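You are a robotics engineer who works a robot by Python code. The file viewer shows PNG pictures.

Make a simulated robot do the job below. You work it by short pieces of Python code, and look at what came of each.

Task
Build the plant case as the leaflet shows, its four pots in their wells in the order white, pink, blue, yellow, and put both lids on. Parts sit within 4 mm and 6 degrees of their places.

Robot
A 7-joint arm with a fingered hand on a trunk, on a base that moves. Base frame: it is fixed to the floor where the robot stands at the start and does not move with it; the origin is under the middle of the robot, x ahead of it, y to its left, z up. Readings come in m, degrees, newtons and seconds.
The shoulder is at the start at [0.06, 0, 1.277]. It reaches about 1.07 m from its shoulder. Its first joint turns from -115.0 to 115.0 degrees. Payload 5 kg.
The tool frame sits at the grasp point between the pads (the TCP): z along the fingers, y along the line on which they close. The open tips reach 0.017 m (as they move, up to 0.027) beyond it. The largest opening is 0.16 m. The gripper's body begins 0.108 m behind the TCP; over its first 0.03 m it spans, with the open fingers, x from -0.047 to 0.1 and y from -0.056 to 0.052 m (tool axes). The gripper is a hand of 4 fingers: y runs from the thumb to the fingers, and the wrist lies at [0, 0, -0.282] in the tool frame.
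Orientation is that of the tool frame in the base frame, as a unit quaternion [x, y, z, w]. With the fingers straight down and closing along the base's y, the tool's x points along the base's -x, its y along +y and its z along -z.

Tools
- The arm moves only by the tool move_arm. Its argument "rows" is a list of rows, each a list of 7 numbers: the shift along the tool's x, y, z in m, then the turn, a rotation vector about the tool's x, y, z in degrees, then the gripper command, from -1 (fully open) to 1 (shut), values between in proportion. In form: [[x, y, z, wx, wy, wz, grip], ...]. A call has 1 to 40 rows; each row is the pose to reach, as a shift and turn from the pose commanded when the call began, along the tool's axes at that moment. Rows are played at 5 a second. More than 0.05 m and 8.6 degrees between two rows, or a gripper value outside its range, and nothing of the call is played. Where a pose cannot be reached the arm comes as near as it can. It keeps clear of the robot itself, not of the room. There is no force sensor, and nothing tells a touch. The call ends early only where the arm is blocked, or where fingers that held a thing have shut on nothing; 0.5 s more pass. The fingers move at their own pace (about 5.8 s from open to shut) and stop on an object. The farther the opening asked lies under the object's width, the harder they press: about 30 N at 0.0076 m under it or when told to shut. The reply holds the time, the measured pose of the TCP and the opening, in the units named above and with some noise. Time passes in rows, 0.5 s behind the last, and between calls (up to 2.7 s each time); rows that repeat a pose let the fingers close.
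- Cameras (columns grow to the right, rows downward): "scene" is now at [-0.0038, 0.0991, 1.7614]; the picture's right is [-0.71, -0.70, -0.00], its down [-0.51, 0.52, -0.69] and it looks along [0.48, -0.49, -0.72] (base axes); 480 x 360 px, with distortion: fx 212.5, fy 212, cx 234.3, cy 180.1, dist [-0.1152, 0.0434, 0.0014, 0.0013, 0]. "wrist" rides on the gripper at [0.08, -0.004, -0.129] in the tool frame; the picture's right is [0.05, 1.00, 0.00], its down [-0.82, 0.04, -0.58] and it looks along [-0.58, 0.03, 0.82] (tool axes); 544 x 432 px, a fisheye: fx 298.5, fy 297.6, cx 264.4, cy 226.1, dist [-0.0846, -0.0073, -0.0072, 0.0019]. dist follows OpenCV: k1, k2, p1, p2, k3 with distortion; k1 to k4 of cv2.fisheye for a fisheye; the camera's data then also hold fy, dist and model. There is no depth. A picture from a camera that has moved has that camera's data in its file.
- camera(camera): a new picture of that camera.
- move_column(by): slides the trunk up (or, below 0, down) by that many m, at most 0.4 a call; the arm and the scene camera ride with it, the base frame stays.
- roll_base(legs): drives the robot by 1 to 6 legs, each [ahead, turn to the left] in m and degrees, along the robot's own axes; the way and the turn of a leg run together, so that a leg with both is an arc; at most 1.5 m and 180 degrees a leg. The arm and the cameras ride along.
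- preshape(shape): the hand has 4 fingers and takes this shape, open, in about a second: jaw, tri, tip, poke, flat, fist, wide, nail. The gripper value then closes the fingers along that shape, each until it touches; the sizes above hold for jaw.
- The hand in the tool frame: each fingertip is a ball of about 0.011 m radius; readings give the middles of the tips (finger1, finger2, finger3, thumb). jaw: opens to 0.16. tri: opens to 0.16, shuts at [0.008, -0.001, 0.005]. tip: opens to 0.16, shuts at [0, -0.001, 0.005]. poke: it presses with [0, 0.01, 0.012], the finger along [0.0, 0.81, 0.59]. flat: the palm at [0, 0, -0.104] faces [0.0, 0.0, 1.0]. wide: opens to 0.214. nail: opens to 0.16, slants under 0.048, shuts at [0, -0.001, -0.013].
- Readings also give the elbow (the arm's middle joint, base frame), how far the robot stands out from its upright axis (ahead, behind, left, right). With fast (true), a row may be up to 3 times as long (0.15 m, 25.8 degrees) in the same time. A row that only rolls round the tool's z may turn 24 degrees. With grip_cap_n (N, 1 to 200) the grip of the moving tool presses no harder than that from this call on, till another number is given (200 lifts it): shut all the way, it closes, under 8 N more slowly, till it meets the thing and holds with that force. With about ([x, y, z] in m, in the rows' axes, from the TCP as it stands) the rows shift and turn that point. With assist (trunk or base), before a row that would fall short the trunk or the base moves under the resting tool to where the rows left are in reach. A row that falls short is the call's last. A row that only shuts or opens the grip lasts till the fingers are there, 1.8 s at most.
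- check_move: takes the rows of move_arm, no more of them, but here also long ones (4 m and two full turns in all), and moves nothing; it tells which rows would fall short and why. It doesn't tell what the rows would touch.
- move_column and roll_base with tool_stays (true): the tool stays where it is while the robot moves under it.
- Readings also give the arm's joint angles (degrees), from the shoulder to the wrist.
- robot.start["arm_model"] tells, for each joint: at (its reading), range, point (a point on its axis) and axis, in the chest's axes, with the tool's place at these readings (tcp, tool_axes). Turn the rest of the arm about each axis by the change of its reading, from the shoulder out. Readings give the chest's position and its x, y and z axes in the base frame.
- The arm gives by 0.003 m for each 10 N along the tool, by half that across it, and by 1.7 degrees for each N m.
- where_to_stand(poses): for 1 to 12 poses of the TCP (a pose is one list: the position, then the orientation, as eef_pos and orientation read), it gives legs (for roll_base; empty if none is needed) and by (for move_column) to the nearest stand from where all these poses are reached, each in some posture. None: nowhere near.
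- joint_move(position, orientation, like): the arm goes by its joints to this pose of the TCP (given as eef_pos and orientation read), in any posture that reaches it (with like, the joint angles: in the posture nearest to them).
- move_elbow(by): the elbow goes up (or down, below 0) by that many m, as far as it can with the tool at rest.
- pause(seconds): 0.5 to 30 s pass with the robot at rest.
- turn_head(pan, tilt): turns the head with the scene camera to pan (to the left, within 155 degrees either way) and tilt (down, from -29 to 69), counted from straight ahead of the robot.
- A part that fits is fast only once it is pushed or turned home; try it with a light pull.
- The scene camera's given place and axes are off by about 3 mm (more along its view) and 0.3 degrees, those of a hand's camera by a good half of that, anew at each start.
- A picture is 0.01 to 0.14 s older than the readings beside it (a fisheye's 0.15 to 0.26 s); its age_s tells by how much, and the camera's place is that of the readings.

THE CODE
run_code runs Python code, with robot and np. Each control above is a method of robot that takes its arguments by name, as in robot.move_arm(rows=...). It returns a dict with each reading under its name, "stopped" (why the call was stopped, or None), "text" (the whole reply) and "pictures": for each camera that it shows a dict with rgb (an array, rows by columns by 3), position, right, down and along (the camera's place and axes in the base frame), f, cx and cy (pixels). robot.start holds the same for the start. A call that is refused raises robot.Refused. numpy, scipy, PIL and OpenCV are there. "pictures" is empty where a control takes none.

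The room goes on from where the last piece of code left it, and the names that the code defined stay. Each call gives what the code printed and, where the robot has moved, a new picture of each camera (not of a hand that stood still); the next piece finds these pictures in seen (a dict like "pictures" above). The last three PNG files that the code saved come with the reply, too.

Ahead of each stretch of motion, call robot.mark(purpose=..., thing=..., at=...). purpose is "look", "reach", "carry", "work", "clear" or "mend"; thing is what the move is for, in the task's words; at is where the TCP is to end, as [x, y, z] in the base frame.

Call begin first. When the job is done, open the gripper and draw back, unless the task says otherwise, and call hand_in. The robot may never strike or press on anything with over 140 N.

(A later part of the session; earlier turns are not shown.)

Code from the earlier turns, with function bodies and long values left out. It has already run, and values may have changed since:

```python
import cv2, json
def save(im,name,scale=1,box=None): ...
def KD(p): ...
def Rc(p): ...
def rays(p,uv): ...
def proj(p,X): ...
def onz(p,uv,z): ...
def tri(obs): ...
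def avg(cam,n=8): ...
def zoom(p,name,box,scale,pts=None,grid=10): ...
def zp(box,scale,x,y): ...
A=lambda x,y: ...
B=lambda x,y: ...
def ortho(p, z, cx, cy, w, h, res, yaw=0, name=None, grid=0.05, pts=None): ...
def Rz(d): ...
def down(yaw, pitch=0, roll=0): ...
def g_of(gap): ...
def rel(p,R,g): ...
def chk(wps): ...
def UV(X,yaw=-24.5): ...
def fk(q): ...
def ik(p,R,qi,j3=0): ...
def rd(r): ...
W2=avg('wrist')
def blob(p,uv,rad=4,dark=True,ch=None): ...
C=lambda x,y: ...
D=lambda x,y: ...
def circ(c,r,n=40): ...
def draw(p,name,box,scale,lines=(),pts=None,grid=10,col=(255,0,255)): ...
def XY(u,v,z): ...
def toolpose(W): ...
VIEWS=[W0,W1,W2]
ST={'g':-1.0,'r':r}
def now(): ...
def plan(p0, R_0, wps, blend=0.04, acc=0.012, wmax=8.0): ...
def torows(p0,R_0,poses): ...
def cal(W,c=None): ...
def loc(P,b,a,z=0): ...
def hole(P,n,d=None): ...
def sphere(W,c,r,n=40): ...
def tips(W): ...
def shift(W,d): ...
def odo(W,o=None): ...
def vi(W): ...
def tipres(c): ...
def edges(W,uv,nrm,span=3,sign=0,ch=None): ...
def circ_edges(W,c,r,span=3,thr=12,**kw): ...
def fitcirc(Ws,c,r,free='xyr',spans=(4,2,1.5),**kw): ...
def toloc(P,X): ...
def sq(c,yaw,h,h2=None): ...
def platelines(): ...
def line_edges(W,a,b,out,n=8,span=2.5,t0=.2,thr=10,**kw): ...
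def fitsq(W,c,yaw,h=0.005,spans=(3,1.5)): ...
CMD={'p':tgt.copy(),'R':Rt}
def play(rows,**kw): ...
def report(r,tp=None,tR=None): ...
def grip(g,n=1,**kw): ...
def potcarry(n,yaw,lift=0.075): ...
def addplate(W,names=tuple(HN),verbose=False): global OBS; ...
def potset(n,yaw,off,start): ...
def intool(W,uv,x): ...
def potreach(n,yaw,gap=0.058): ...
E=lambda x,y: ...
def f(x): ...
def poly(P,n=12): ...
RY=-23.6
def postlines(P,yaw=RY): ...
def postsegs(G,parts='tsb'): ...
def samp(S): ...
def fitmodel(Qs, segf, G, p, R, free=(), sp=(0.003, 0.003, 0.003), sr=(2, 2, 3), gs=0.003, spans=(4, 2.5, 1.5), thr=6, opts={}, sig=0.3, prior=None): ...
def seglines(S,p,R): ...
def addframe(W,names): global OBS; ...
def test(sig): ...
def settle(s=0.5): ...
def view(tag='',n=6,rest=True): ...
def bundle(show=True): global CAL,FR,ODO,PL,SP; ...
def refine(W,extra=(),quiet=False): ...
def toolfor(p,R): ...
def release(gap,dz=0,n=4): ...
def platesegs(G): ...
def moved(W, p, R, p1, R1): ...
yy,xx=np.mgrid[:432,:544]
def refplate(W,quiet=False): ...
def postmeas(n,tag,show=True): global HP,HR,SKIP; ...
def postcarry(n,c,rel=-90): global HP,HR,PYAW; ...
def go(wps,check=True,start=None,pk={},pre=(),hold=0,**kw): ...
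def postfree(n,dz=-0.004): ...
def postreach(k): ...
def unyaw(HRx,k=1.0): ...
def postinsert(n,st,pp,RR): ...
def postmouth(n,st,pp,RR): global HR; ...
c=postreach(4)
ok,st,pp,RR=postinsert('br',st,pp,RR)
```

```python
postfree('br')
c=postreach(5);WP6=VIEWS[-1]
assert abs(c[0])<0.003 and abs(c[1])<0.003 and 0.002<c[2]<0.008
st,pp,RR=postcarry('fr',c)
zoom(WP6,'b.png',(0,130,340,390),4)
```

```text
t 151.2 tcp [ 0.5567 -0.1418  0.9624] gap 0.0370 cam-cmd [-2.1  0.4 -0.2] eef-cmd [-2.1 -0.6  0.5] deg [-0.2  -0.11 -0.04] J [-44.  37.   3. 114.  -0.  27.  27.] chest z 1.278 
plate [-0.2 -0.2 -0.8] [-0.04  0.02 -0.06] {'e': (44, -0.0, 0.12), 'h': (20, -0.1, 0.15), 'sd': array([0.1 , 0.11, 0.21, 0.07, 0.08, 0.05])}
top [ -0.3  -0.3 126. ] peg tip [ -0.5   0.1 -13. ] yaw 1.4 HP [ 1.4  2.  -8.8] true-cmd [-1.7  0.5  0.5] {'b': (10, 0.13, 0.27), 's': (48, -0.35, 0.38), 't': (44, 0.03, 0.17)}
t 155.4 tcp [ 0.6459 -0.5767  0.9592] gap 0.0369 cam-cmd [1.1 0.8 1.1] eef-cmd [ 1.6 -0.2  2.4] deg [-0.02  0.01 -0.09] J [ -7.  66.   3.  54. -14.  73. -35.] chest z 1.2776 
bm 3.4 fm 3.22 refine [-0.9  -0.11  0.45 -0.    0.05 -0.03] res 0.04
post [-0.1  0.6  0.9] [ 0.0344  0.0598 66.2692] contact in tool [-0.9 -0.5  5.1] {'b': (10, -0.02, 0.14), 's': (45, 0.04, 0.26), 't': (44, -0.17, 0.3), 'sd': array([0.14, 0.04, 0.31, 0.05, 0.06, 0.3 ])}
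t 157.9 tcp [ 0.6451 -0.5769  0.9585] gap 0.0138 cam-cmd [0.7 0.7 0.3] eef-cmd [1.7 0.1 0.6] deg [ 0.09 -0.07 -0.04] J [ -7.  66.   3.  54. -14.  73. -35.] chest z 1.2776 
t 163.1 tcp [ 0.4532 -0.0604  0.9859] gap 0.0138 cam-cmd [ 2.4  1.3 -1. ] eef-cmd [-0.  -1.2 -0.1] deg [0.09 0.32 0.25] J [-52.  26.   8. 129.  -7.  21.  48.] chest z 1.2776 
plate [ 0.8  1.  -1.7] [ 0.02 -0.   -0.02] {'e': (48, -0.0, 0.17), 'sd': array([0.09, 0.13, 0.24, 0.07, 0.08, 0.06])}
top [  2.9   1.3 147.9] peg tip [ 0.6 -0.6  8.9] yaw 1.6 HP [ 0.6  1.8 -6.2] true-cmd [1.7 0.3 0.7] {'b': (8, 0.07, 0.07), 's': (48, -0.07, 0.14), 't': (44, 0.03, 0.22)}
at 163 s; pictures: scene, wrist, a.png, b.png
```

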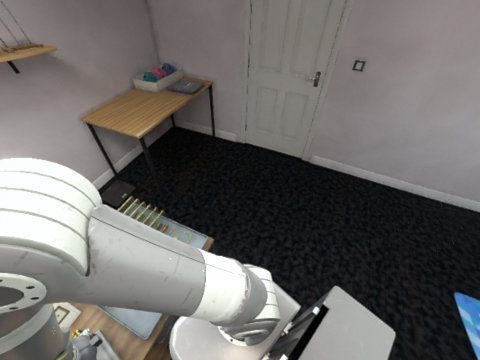

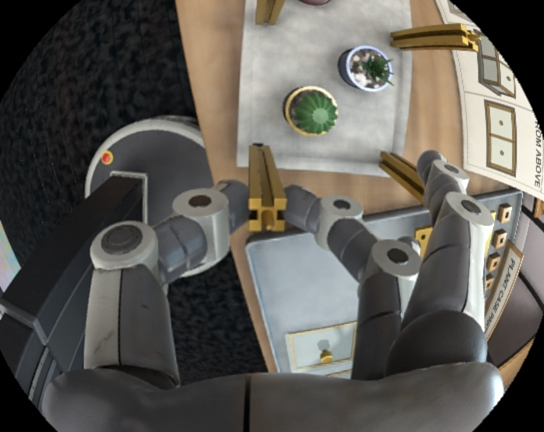

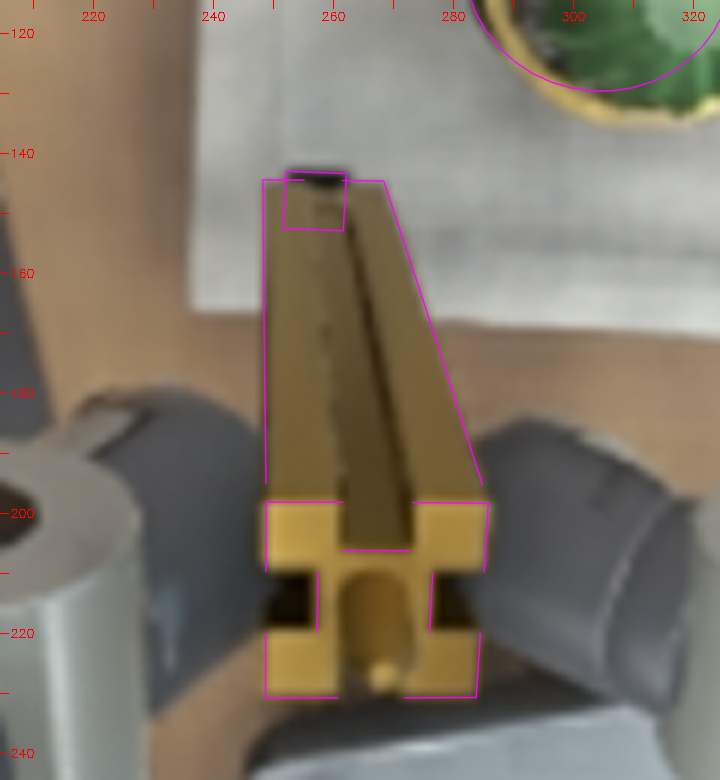

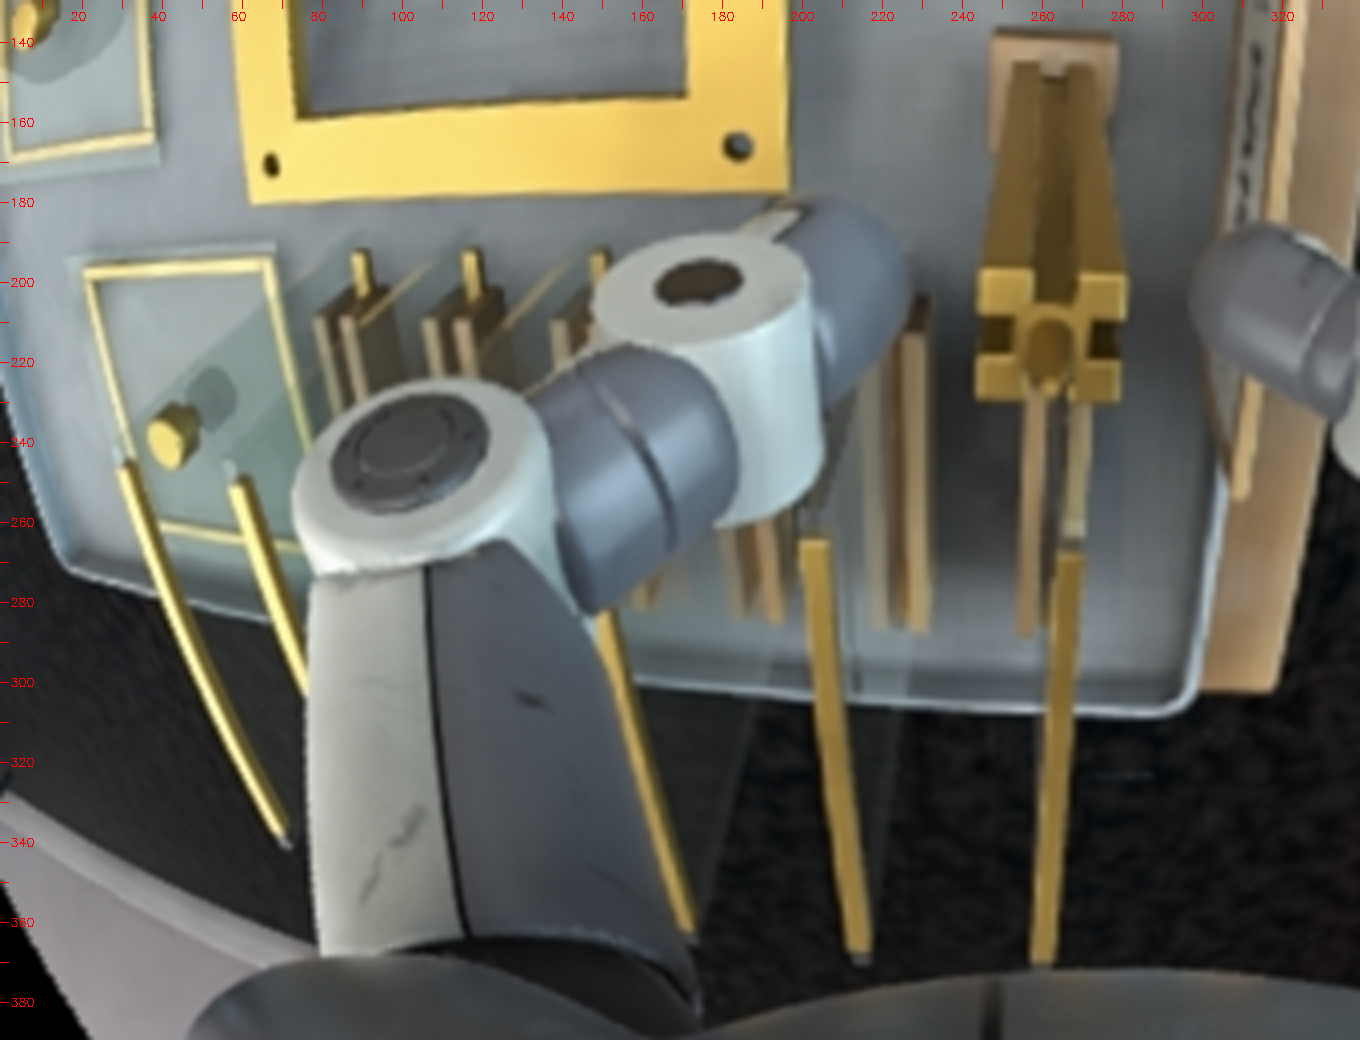

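```python
ok,st,pp,RR=postmouth('fr',st,pp,RR);print(ok)
```

```text
t 164.1 tcp [ 0.4483 -0.06    0.9813] gap 0.0138 cam-cmd [0.3 1.1 0.4] eef-cmd [ 0.7 -0.4  0.1] deg [-0.02  0.21 -0.19] J [-53.  26.   7. 131.  -7.  17.  51.] chest z 1.2776 
plate [-0.6  0.6  0.2] [-0.02  0.01 -0.01] {'e': (47, -0.01, 0.14), 'sd': array([0.1 , 0.13, 0.23, 0.07, 0.08, 0.06])}
top [ -0.5  -0.7 140.6] peg tip [-0.3 -0.5  1.6] yaw 0.6 HP [ 0.2  1.9 -5.4] true-cmd [0.9 0.4 0.2] {'b': (10, 0.07, 0.13), 's': (46, -0.07, 0.15), 't': (44, 0.11, 0.27)}
t 165.2 tcp [ 0.4511 -0.0611  0.9734] gap 0.0137 cam-cmd [ 2.5 -0.2 -0. ] eef-cmd [ 0.3 -1.2  0.6] deg [ 0.02  0.13 -0.08] J [-53.  28.   7. 131.  -6.  16.  51.] chest z 1.2776 
plate [1.3 1.  0. ] [ 0.  0. -0.] {'e': (46, 0.02, 0.21), 'sd': array([0.1 , 0.13, 0.23, 0.07, 0.08, 0.06])}
top [  1.2  -1.4 132.4] peg tip [ 0.4 -0.5 -6.6] yaw 0.3 HP [ 0.   2.  -5.1] true-cmd [ 1.2 -1.3 -0.1] {'b': (10, 0.22, 0.31), 's': (43, -0.25, 0.34), 't': (44, 0.17, 0.33)}
t 166.4 tcp [ 0.4492 -0.0619  0.9633] gap 0.0139 cam-cmd [ 0.7 -2.   4.9] eef-cmd [ 0.6 -1.7  5.3] deg [ 0.09 -0.06 -0.18] J [-54.  29.   6. 131.  -6.  14.  52.] chest z 1.2783 
plate [-0.2 -0.5 -0.2] [-0.    0.01 -0.09] {'e': (44, 0.02, 0.12), 'sd': array([0.1 , 0.12, 0.22, 0.07, 0.08, 0.06])}
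top [  0.7  -0.8 124.3] peg tip [ -0.   -0.1 -14.7] yaw 1.0 HP [ 0.7  2.  -6.7] true-cmd [ 1.  -1.8  5.1] {'b': (10, 0.06, 0.06), 's': (48, -0.26, 0.29), 't': (44, 0.01, 0.16)}
t 167.3 tcp [ 0.4497 -0.0608  0.9661] gap 0.0132 cam-cmd [ 1.2 -0.9 -2.8] eef-cmd [ 0.5 -2.1 -3.6] deg [ 0.08  0.33 -0.12] J [-53.  29.   6. 131.  -6.  15.  51.] chest z 1.2773 
plate [0.1 0.9 0.9] [-0.   -0.02 -0.04] {'e': (45, -0.03, 0.14), 'sd': array([0.1 , 0.13, 0.22, 0.07, 0.08, 0.06])}
top [  0.7  -0.7 124.8] peg tip [  0.2  -0.2 -14.2] yaw -0.1 HP [ 0.6  1.7 -5.5] true-cmd [ 1.3 -1.9 -3.7] {'b': (10, -0.05, 0.09), 's': (46, 0.05, 0.27), 't': (44, 0.15, 0.26)}
rise 1.7
True
at 167 s; pictures: scene, wrist, a.png
```

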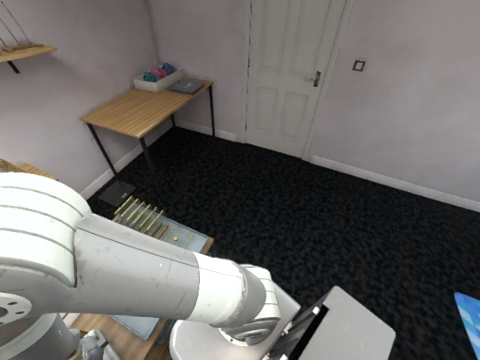

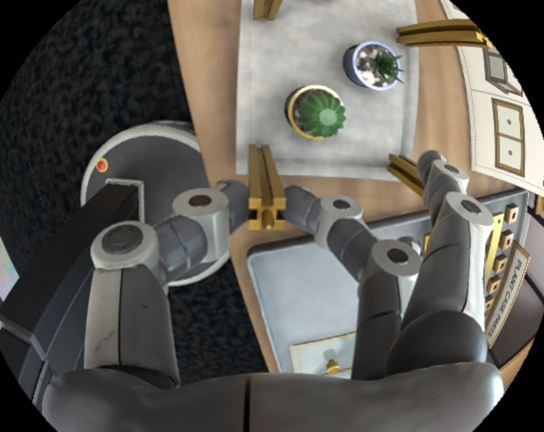

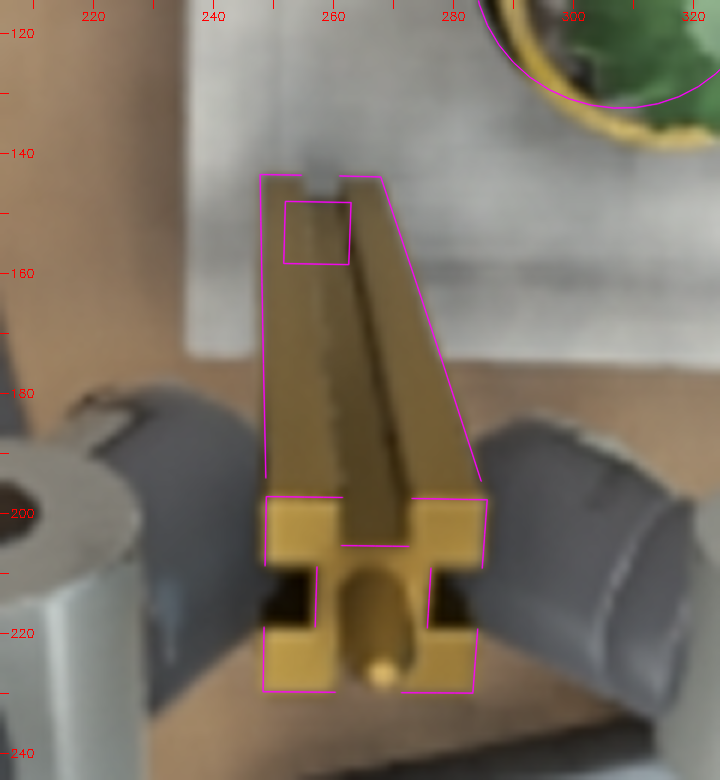

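```python
postfree('fr')
VP6=addframe(WP6,['bm','fm','br','fr']);V2=refine(W2);Q6=cal(VP6);Q2=cal(V2)
F=lambda x,y:zp((160,60),6,x,y);G_=lambda x,y:zp((0,130),4,x,y)
for nm,a,b in [('1near',F(586,316),G_(125,462)),('1far',F(110,648),G_(281,832)),('2near',F(730,478),G_(239,480)),('5near',F(1062,870),G_(814,540)),('5far',F(624,1069),G_(858,951)),('6near',F(1140,967),G_(1069,553)),('1bot near',F(603,78),G_(360,251)),('2bot near',F(711,201),G_(471,249)),('3bot near',F(809,319),G_(599,252))]:
    X,e=tri([(Q2,a),(Q6,b)]);print(nm,UV(X,RY),e)
zoom(WP6,'a.png',(190,225,290,380),7)
zoom(WP6,'b.png',(20,180,160,270),10)
```

```text
t 169.1 tcp [ 0.4494 -0.0608  0.9647] gap 0.0359 cam-cmd [ 0.9 -0.9 -0.2] eef-cmd [-0.2 -2.2 -0.4] deg [-0.03  0.11 -0.1 ] J [-54.  29.   6. 131.  -6.  14.  51.] chest z 1.2771 
plate [0.8 0.7 0.3] [-0.01  0.01 -0.04] {'e': (44, 0.03, 0.15), 'sd': array([0.1 , 0.13, 0.23, 0.08, 0.08, 0.06])}
top [  0.6  -0.5 124.8] peg tip [ -0.   -0.  -14.2] yaw 0.9 HP [ 1.3  2.7 -6.2] true-cmd [ 0.2 -1.6 -0.5] {'b': (10, 0.04, 0.04), 's': (45, -0.14, 0.25), 't': (44, -0.02, 0.1)}
bm 3.41 fm 3.22 br 3.43 fr 3.07 refine [-0.86 -0.26  0.78  0.    0.01 -0.  ] res 0.13
refine [ 0.77  0.29 -0.13 -0.   -0.04  0.05] res 0.19
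1near [[ 0.6272 -0.3144  0.9469]] [array([ 0.3, -0.4]), array([0.1, 0.6])]
1far [[ 0.6258 -0.4284  0.9473]] [array([ 0.2, -0.4]), array([0.1, 0.4])]
2near [[ 0.6672 -0.3148  0.9472]] [array([ 0.3, -0.4]), array([0.1, 0.6])]
5near [[ 0.7867 -0.3143  0.9485]] [array([-0.1,  0.2]), array([-0.1, -0.5])]
5far [[ 0.786  -0.4287  0.9481]] [array([ 0.1, -0.3]), array([0.1, 0.4])]
6near [[ 0.8261 -0.3142  0.9484]] [array([-0.2,  0.4]), array([-0.2, -1.1])]
1bot near [[ 0.6271 -0.315   0.8271]] [array([ 0.2, -0.2]), array([0. , 0.3])]
2bot near [[ 0.6671 -0.3148  0.8273]] [array([ 0.3, -0.3]), array([0.1, 0.5])]
3bot near [[ 0.7067 -0.3153  0.8273]] [array([ 0.1, -0.1]), array([0. , 0.2])]
at 169 s; pictures: scene, wrist, a.png, b.png
```

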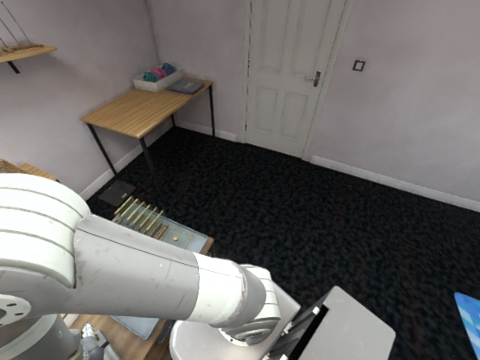

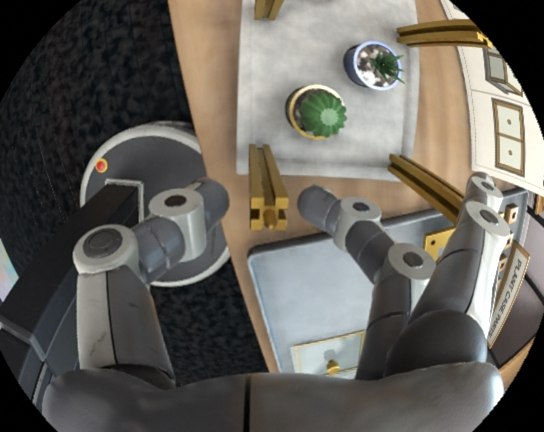

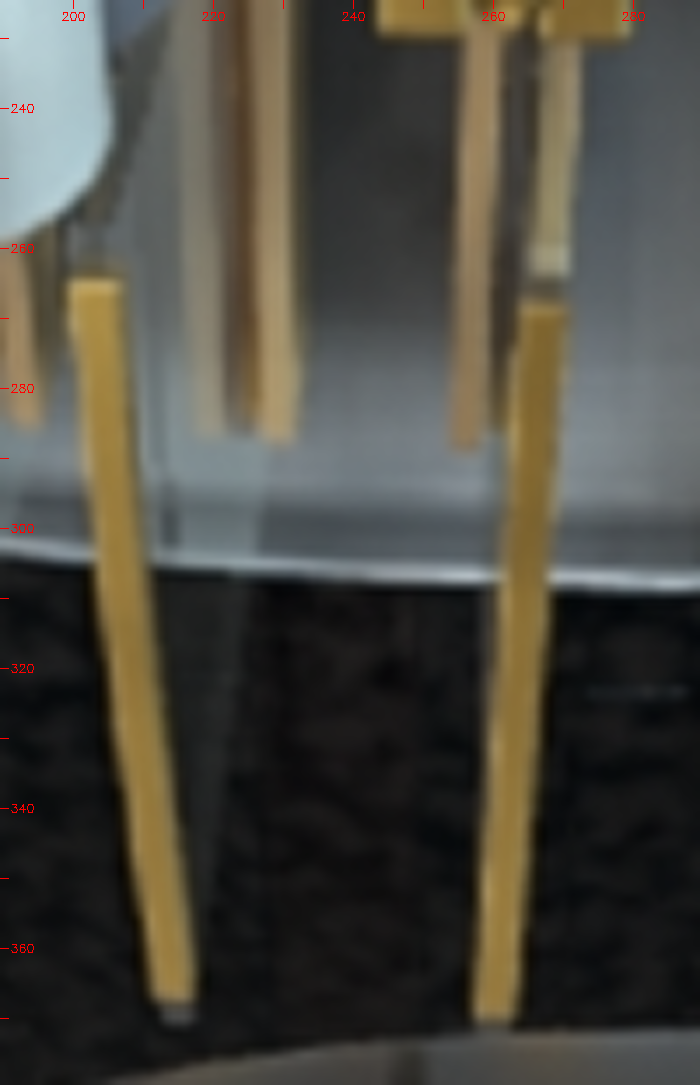

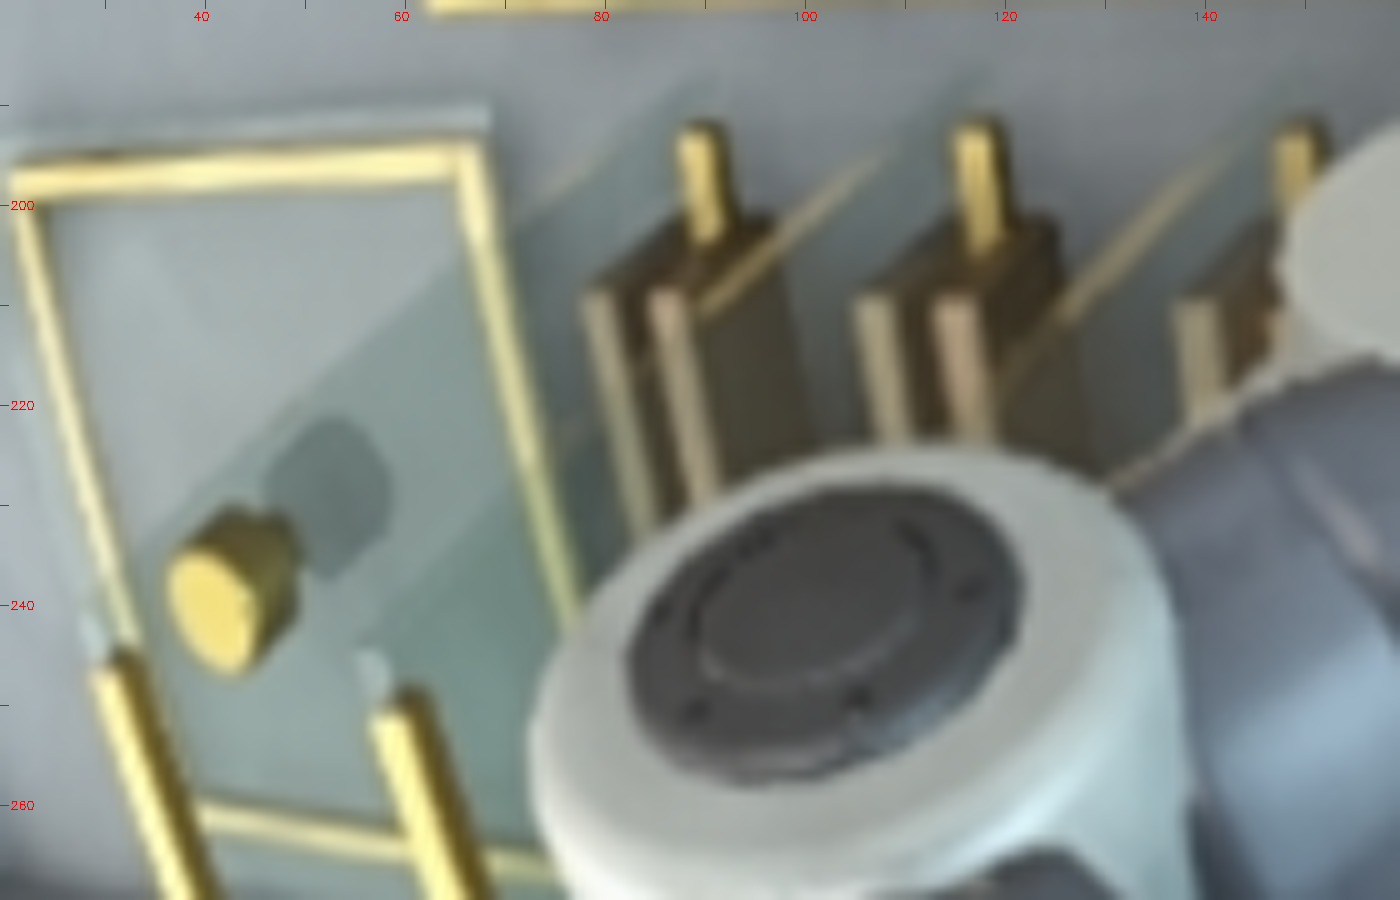

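```python
PANE=[Rz(RY).apply([0.6267+0.04*k,-0.3715,0.948]) for k in range(6)]
Rg=down(RY-90,0,4.0);print('tool y',Rg.apply([0,1,0]))
pg=PANE[0]+[0,0,-0.0075]-Rg.apply([0,-0.0003,0.0048])
robot.mark(purpose='reach',thing='pane',at=list(pg))
go([dict(p=CMD['p']+[0,0,0.06],b=0.02),dict(p=CMD['p']+XY(0.02,-0.04,0.075))])
r=robot.preshape(shape='jaw');ST['g']=-1.0;print(r['fingertips'],r['finger_gap'])
go([dict(p=np.r_[pg[:2],1.03],R=Rg,g=g_of(0.016),v=0.024,b=0.04),dict(p=pg+[0,0,0.03],v=0.012)],hold=2)
WH=view('above pane1');print(WH['r']['fingertips'])
```

```text
tool y [ 0.9141 -0.3994  0.0698]
t 170.9 tcp [ 0.4498 -0.1049  1.0408] gap 0.0359 cam-cmd [-0.5  0.9  1.3] eef-cmd [-0.5 -0.5  1.1] deg [ 0.06  0.14 -0.08] J [-44.  17.  10. 132.  -6.  27.  39.] chest z 1.2771 
[[0.0306, 0.0904, 0.0063], [-0.0003, 0.0887, 0.0067], [-0.0305, 0.0914, 0.0063], [-0.0007, -0.089, 0.0065]] 0.1596
t 177.7 tcp [ 0.4257 -0.59    0.9751] gap 0.0155 cam-cmd [ 0.1  1.3 -0.2] eef-cmd [2.1 0.5 0.4] deg [ 0.01  0.14 -0.29] J [  6.  40.   5. 104. -13.  38. -30.] chest z 1.2771 
[[0.0299, 0.0183, 0.0062], [0.0001, 0.0182, 0.0063], [-0.03, 0.0191, 0.0066], [-0.0001, -0.0194, 0.0043]]
at 178 s; pictures: scene, wrist
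```

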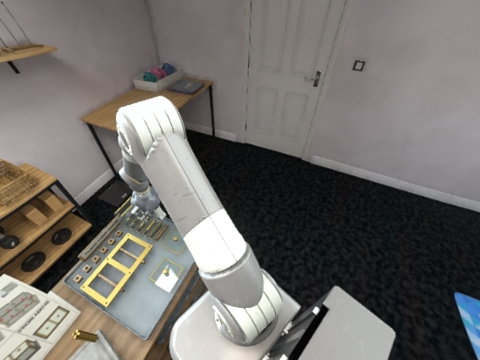

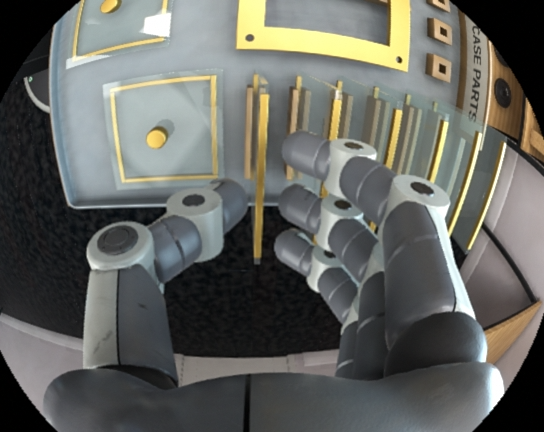

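```python
VH=addframe(WH,['fr','br']);tp,tR=toolpose(VH)
NG=dict(l=0.057,w=0.002,H=0.1245,t=0.004,W=0.062)
def panesegs(G,side=None):
    l,w,H,t=G['l'],G['w'],G['H'],G['t'];A_=np.array;S=[]
    # the camera stands on the +y (thumb) side
    S.append((A_([-l,-w,0]),A_([l,-w,0]),A_([0,-1.,0]),30,.02,'t'))
    S.append((A_([-l,w,0]),A_([l,w,0]),A_([0,1.,0]),30,.02,'t'))
    S.append((A_([l,-w,0]),A_([l,w,0]),A_([1.,0,0]),4,.3,'n'));S.append((A_([-l,-w,0]),A_([-l,w,0]),A_([-1.,0,0]),4,.3,'f'))
    for s in(1,-1): S.append((A_([l-0.009,s*w,-H+t]),A_([l,s*w,-H+t]),A_([0,s,0.]),5,.2,'b'))
    S.append((A_([l,-w,-H+t]),A_([l,w,-H+t]),A_([1.,0,0]),3,.35,'c'))
    return S
YO=dict(sign=-1,ch=[.7,.5,-.7]);POPT={k:YO for k in 'tnfbc'}
pp,RR,G2,info=fitmodel([cal(VH)],panesegs,NG,PANE[0],Rz(RY+90),free=('l','w','H'),sp=(.002,.002,.001),sr=(2,.1,1),opts=POPT,spans=(3,2,1.5));print(np.round((pp-PANE[0])*1000,1),(Rz(RY+90).inv()*RR).as_rotvec(degrees=True),G2,info)
draw(cal(VH),'a.png',(225,60,305,140),11,seglines(panesegs(G2),pp,RR),pp+RR.apply([[0.062,0,0],[0.062,0,-G2['H']]]))
draw(cal(VH),'b.png',(160,120,400,290),5,seglines(panesegs(G2),pp,RR),pp+RR.apply([[-0.062,0,0]]))
print(intool(WH,[(193.5,200.3)],0.013),intool(WH,[(343,205)],0.011),intool(WH,[(353,146)],0.041))
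```

```text
fr 3.45 br 3.35 refine [ 0.51  0.52  0.65  0.02 -0.04 -0.01] res 0.07
[-0.   0.7 -0.2] [-0.1068  0.084  -0.151 ] {'l': np.float64(0.0556562907162046), 'w': np.float64(0.002351569499884243), 'H': np.float64(0.12346009971292482), 't': 0.004, 'W': 0.062} {'b': (10, 0.42, 0.42), 'c': (3, 0.13, 0.13), 'f': (4, 0.0, 0.04), 'n': (4, -0.03, 0.07), 't': (60, -0.11, 0.27), 'sd': array([0.5 , 0.07, 0.95, 0.08, 0.09, 0.05, 0.36, 0.03, 2.2 ])}
[[ 0.013  -0.0317 -0.0156]] [[ 0.011   0.0373 -0.0105]] [[ 0.041   0.0368 -0.0102]]
at 178 s; pictures: a.png, b.png
```

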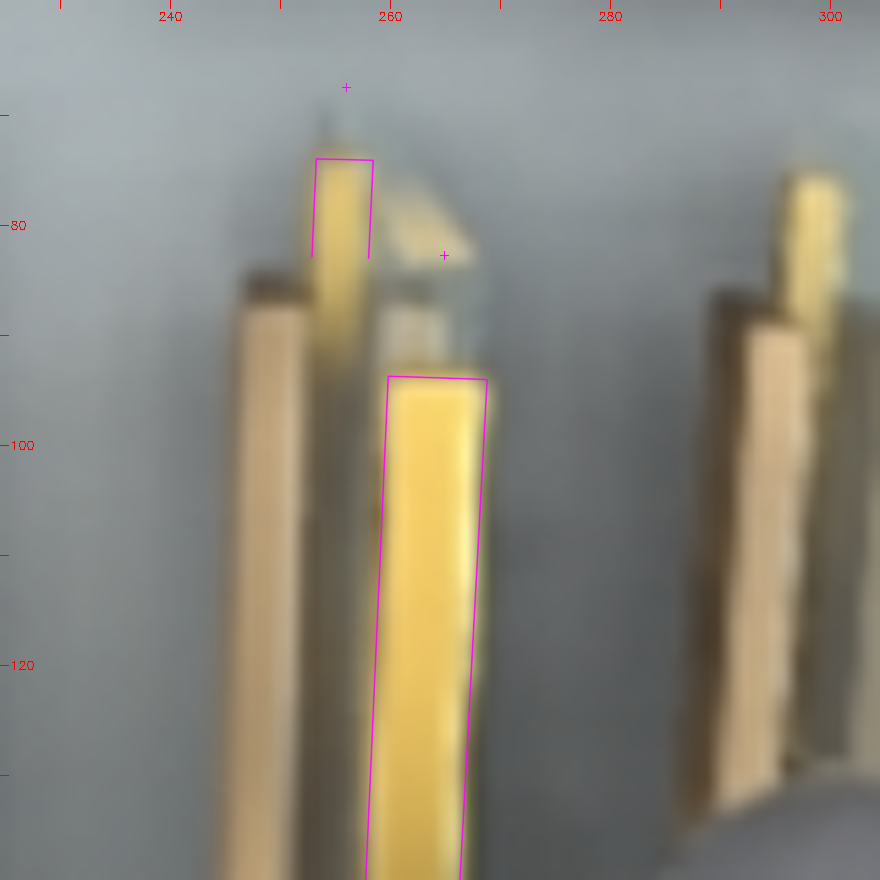

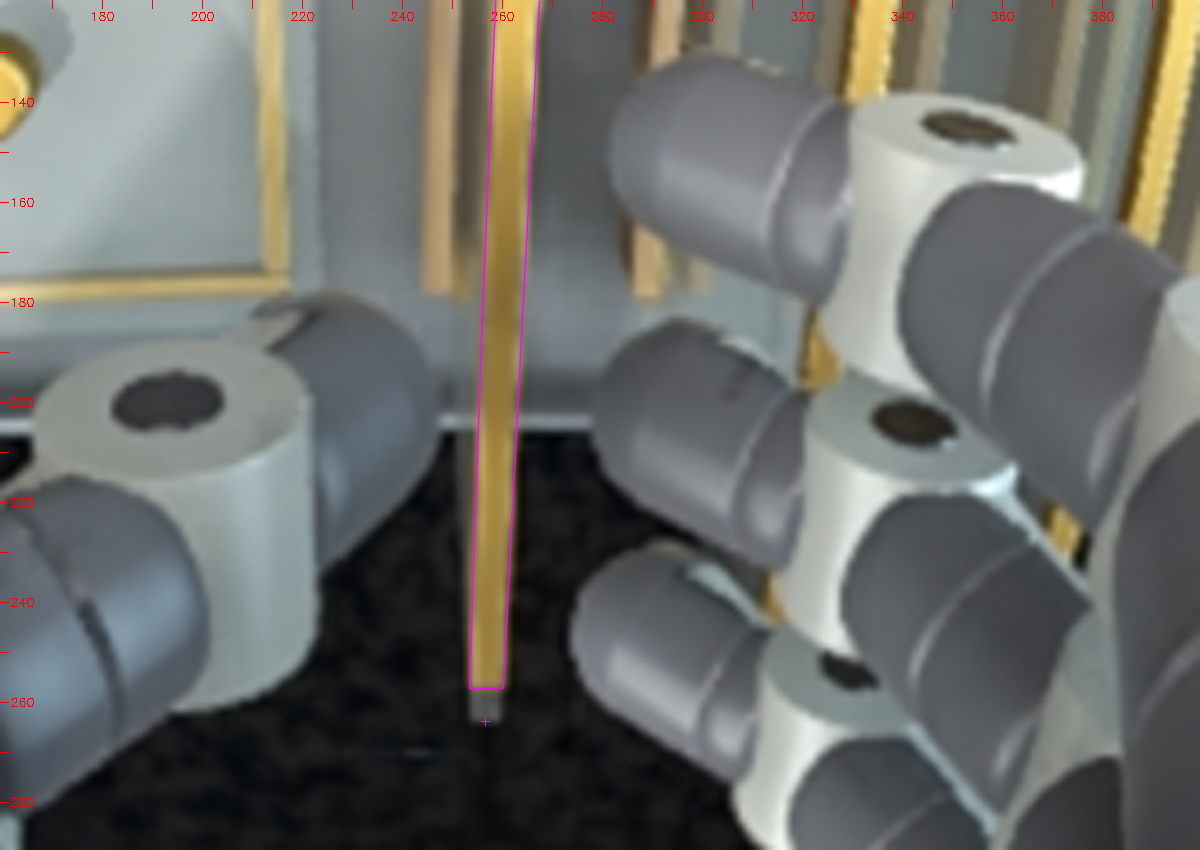

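```python
NG=dict(l=0.0558,w=0.00233,H=0.124,t=0.004,W=0.062);PANE=[p+(pp-PANE[0]) for p in PANE]
pg=PANE[0]+[0,0,-0.007]-Rg.apply([0,0.0,0.0048])
go([dict(p=pg+[0,0,0.02],R=Rg,g=g_of(0.011),v=0.008,b=0.004),dict(p=pg,v=0.008)],start=(tp,tR),hold=2)
WG=view('at pane1');VG=addframe(WG,['fr','br']);tp,tR=toolpose(VG);print(WG['r']['fingertips'])
JM=np.zeros((432,544),np.uint8)
for P_ in ([(262,172),(222,173),(165,188),(160,218),(85,222),(60,370),(185,390),(165,285),(262,240)],[(262,122),(320,125),(445,170),(480,300),(500,380),(345,390),(345,310),(258,280)],[(0,365),(544,355),(544,432),(0,432)]): cv2.fillPoly(JM,[np.array(P_)],1)
JM=(JM>0)|(np.hypot(xx-264.4,yy-226.1)>288)|(yy<4)|(xx<4)|(xx>539)
pp,RR,G2,info=fitmodel([cal(VH),cal(VG)],panesegs,NG,PANE[0],Rz(RY+90),free=('l','w','H'),sp=(.002,.002,.002),sr=(2,.1,1),opts=POPT,spans=(3,2,1.5));print(np.round((pp-PANE[0])*1000,1),(Rz(RY+90).inv()*RR).as_rotvec(degrees=True),G2,info)
print('contact',np.round(tR.inv().apply(pp+[0,0,-0.007]-tp)*1000,1))
draw(cal(VG),'a.png',(160,60,400,300),5,seglines(panesegs(G2),pp,RR)+seglines(panesegs(G2),PANE[1],RR))
```

```text
t 179.2 tcp [ 0.4267 -0.5921  0.9459] gap 0.0099 cam-cmd [2.1 0.3 0.7] eef-cmd [2.  1.1 0.2] deg [ 0.02  0.28 -0.08] J [  6.  43.   5. 103. -12.  35. -29.] chest z 1.2771 
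fr 3.52 br 3.36 refine [-0.93  1.17  0.04  0.04  0.03 -0.02] res 0.08
[[0.0298, 0.0173, 0.0066], [-0.0005, 0.0162, 0.0069], [-0.0306, 0.0156, 0.0065], [0.0, -0.0187, 0.0036]]
[0.6 1.7 3.4] [ 0.0509  0.134  -0.1493] {'l': np.float64(0.05444207752670431), 'w': np.float64(0.002267976006413418), 'H': np.float64(0.12265299700899816), 't': 0.004, 'W': 0.062} {'b': (20, 0.24, 0.24), 'c': (6, 0.13, 0.14), 'f': (8, 0.01, 0.02), 'n': (8, -0.07, 0.1), 't': (119, -0.1, 0.3), 'sd': array([0.43, 0.06, 0.72, 0.06, 0.08, 0.04, 0.3 , 0.02, 1.97])}
contact [ 2.  -0.5  1.7]
at 179 s; pictures: scene, wrist, a.png
```

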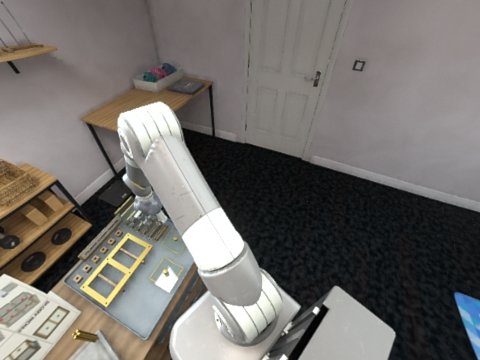

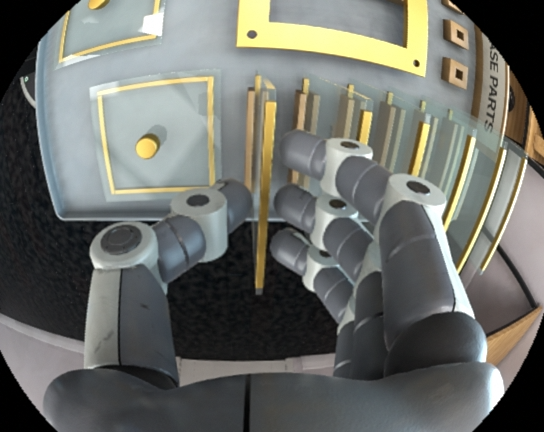

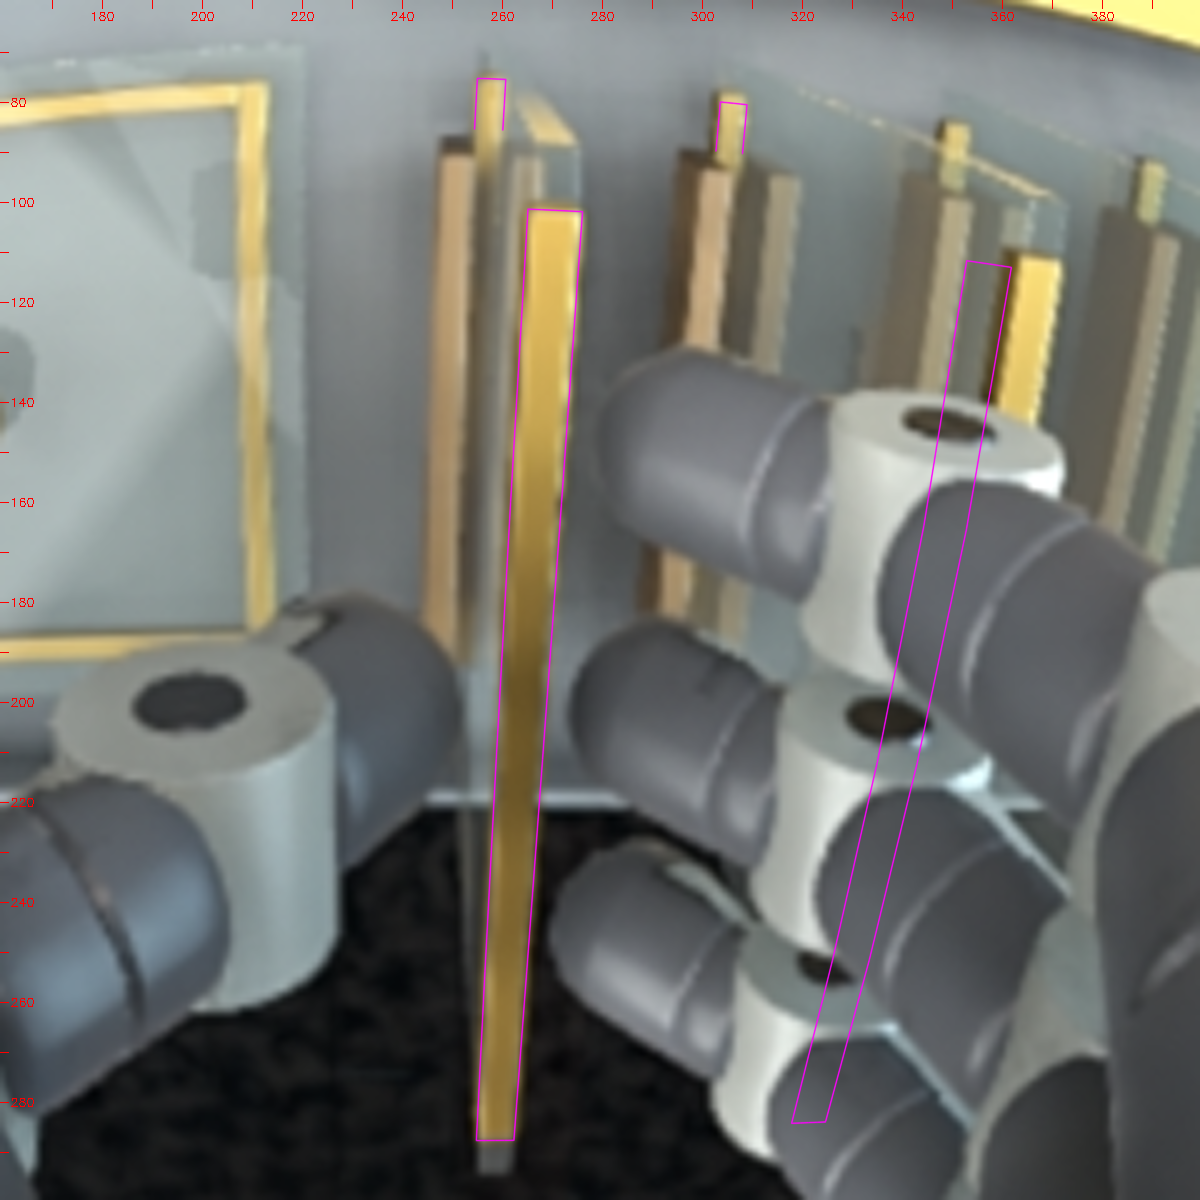

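```python
QH=cal(VH);QG=cal(VG)
L=sum([seglines(panesegs(NG),p,Rz(RY+90)) for p in PANE],[])
draw(QH,'a.png',(240,60,520,280),5,L);draw(QG,'b.png',(240,60,540,300),4.5,L);draw(Q6,'c.png',(20,180,290,380),5,L)
```

```text
at 179 s; pictures: a.png, b.png, c.png
```

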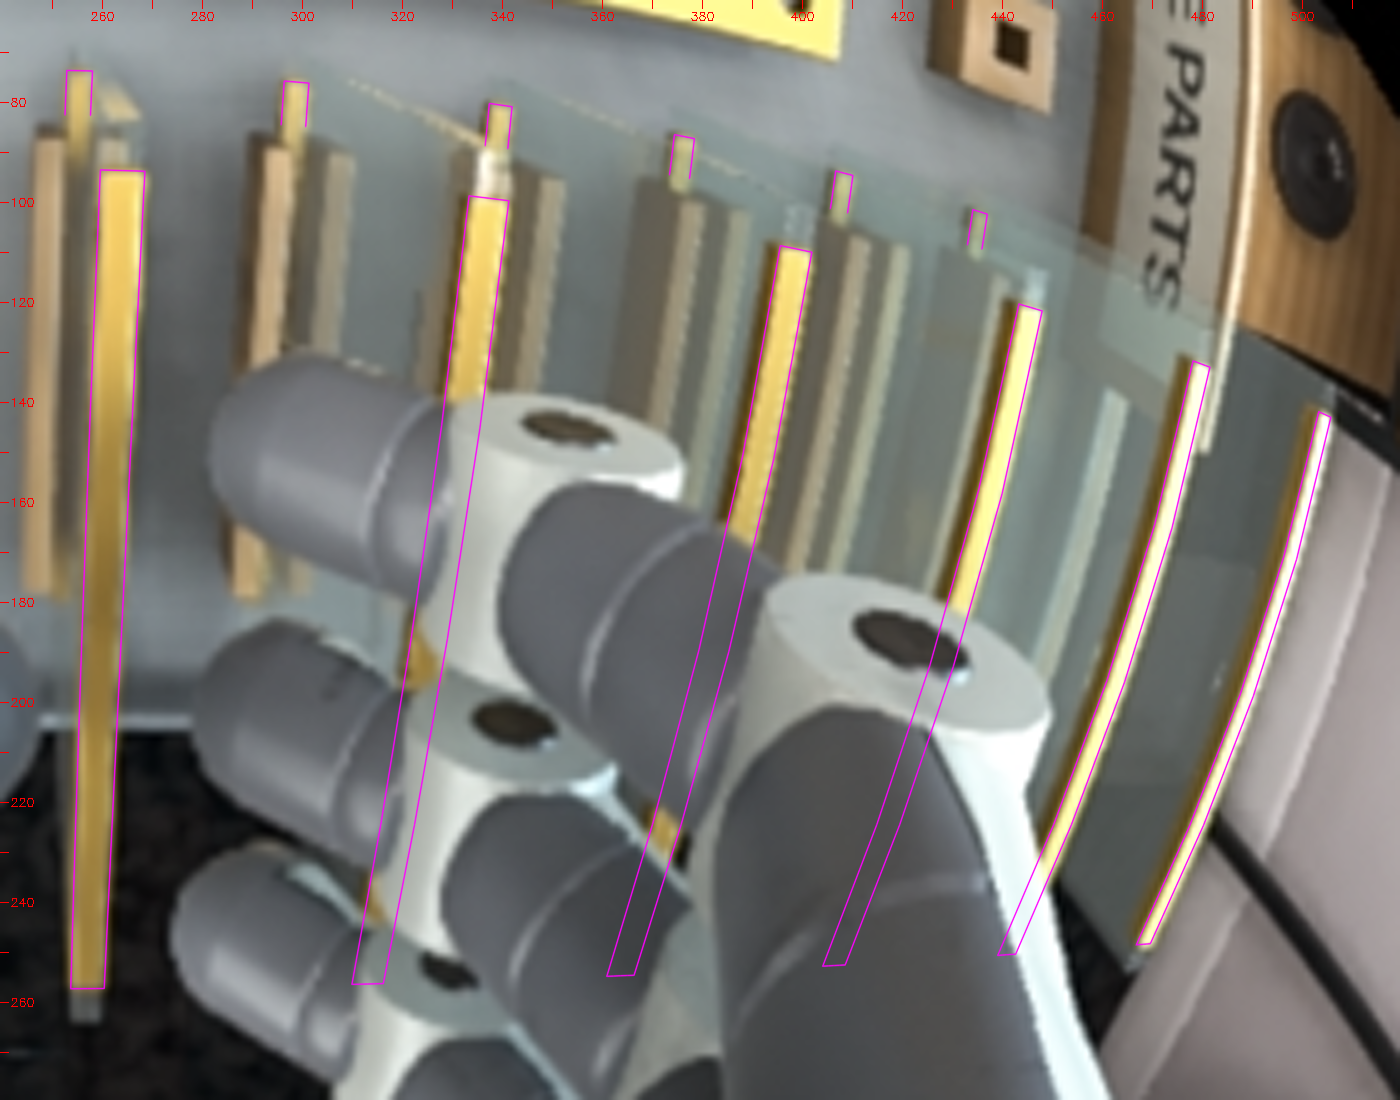

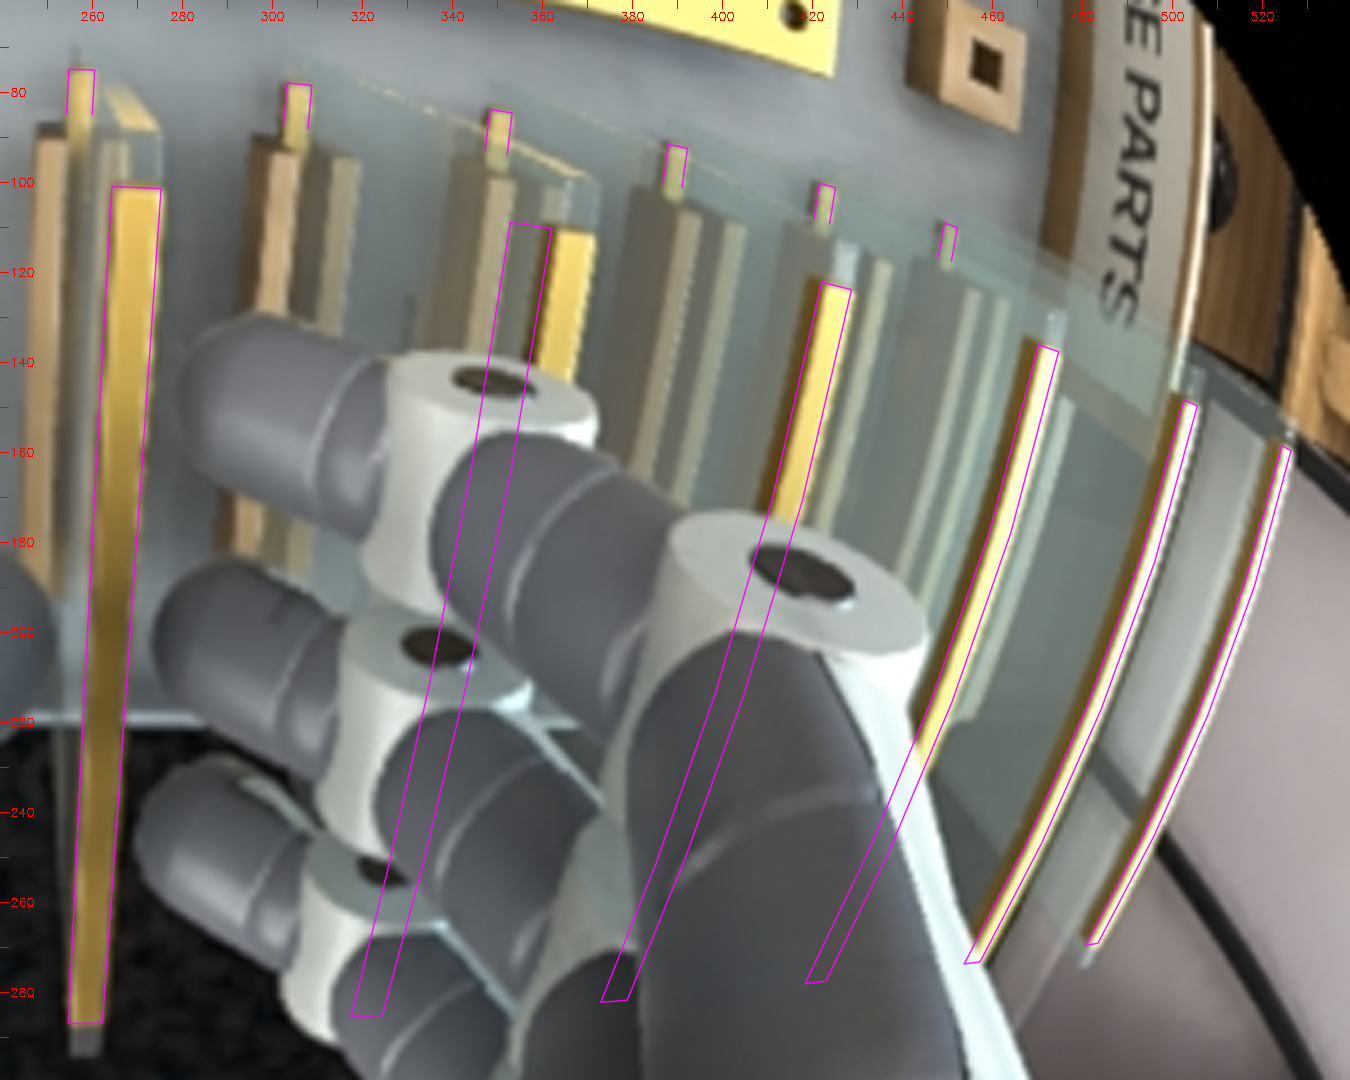

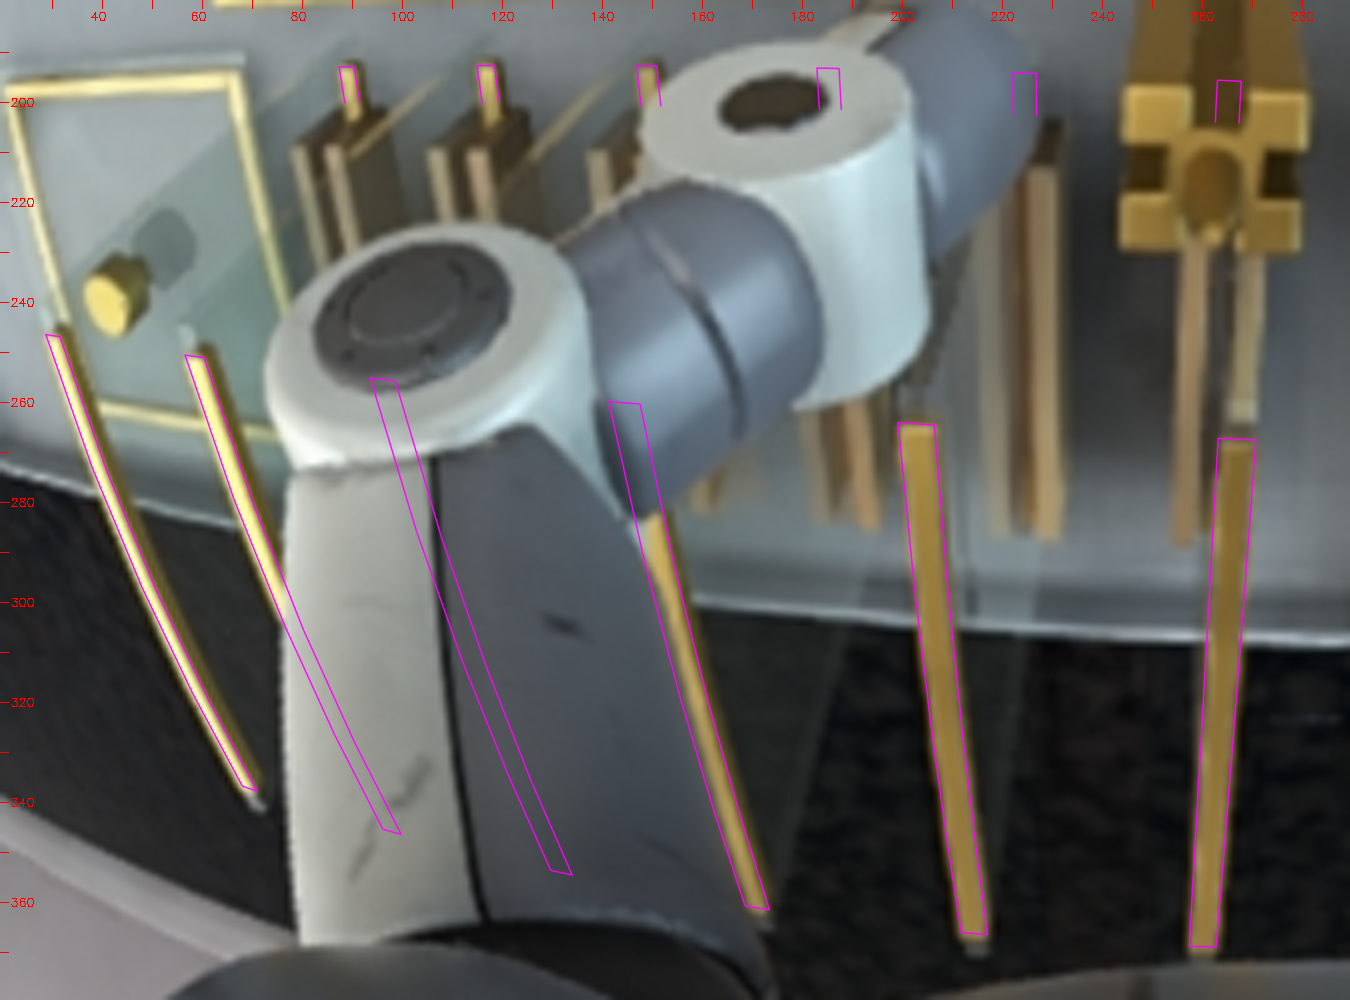

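```python
r=play([[0.0008,-0.0005,0,0,0,0,1.0]]*4,grip_cap_n=20);report(r);print(r['fingertips'])
WG2=view('pane1 gripped');V=addframe(WG2,['fr','br']);tp,tR=toolpose(V)
pp,RR,G2,info=fitmodel([cal(V)],panesegs,NG,PANE[0],Rz(RY+90),sp=(.002,.002,.001),sr=(2,.3,1),opts=POPT,spans=(4,2,1.5));print(np.round((pp-PANE[0])*1000,1),(Rz(RY+90).inv()*RR).as_rotvec(degrees=True),info)
HP=tR.inv().apply(pp-tp);HR=tR.inv()*RR;print(HP)
draw(cal(V),'a.png',(160,60,400,300),5,seglines(panesegs(NG),pp,RR)+seglines(panesegs(NG),PANE[1],Rz(RY+90)))
```

```text
t 180.8 tcp [ 0.4268 -0.5898  0.9456] gap 0.0017 cam-cmd [2.4 1.7 0.5] eef-cmd [2.7 0.2 1.4] deg [ 0.1   0.26 -0.02] J [  6.  43.   5. 103. -12.  35. -29.] chest z 1.2771 
[[0.0301, 0.01, 0.0057], [0.0003, 0.0088, 0.006], [-0.0295, 0.0089, 0.0055], [-0.0008, -0.0124, 0.0032]]
fr 3.5 br 3.37 refine [-0.8  -0.19  0.28 -0.01  0.02 -0.05] res 0.13
[-0.6  0.4  0.8] [-0.0525  0.0686 -0.3003] {'b': (10, 0.27, 0.27), 'c': (3, -0.03, 0.03), 'f': (4, -0.04, 0.04), 'n': (4, -0.01, 0.08), 't': (59, 0.06, 0.22), 'sd': array([0.08, 0.03, 0.17, 0.05, 0.07, 0.05])}
[-0.0007 -0.0006 -0.0027]
at 181 s; pictures: scene, wrist, a.png
```

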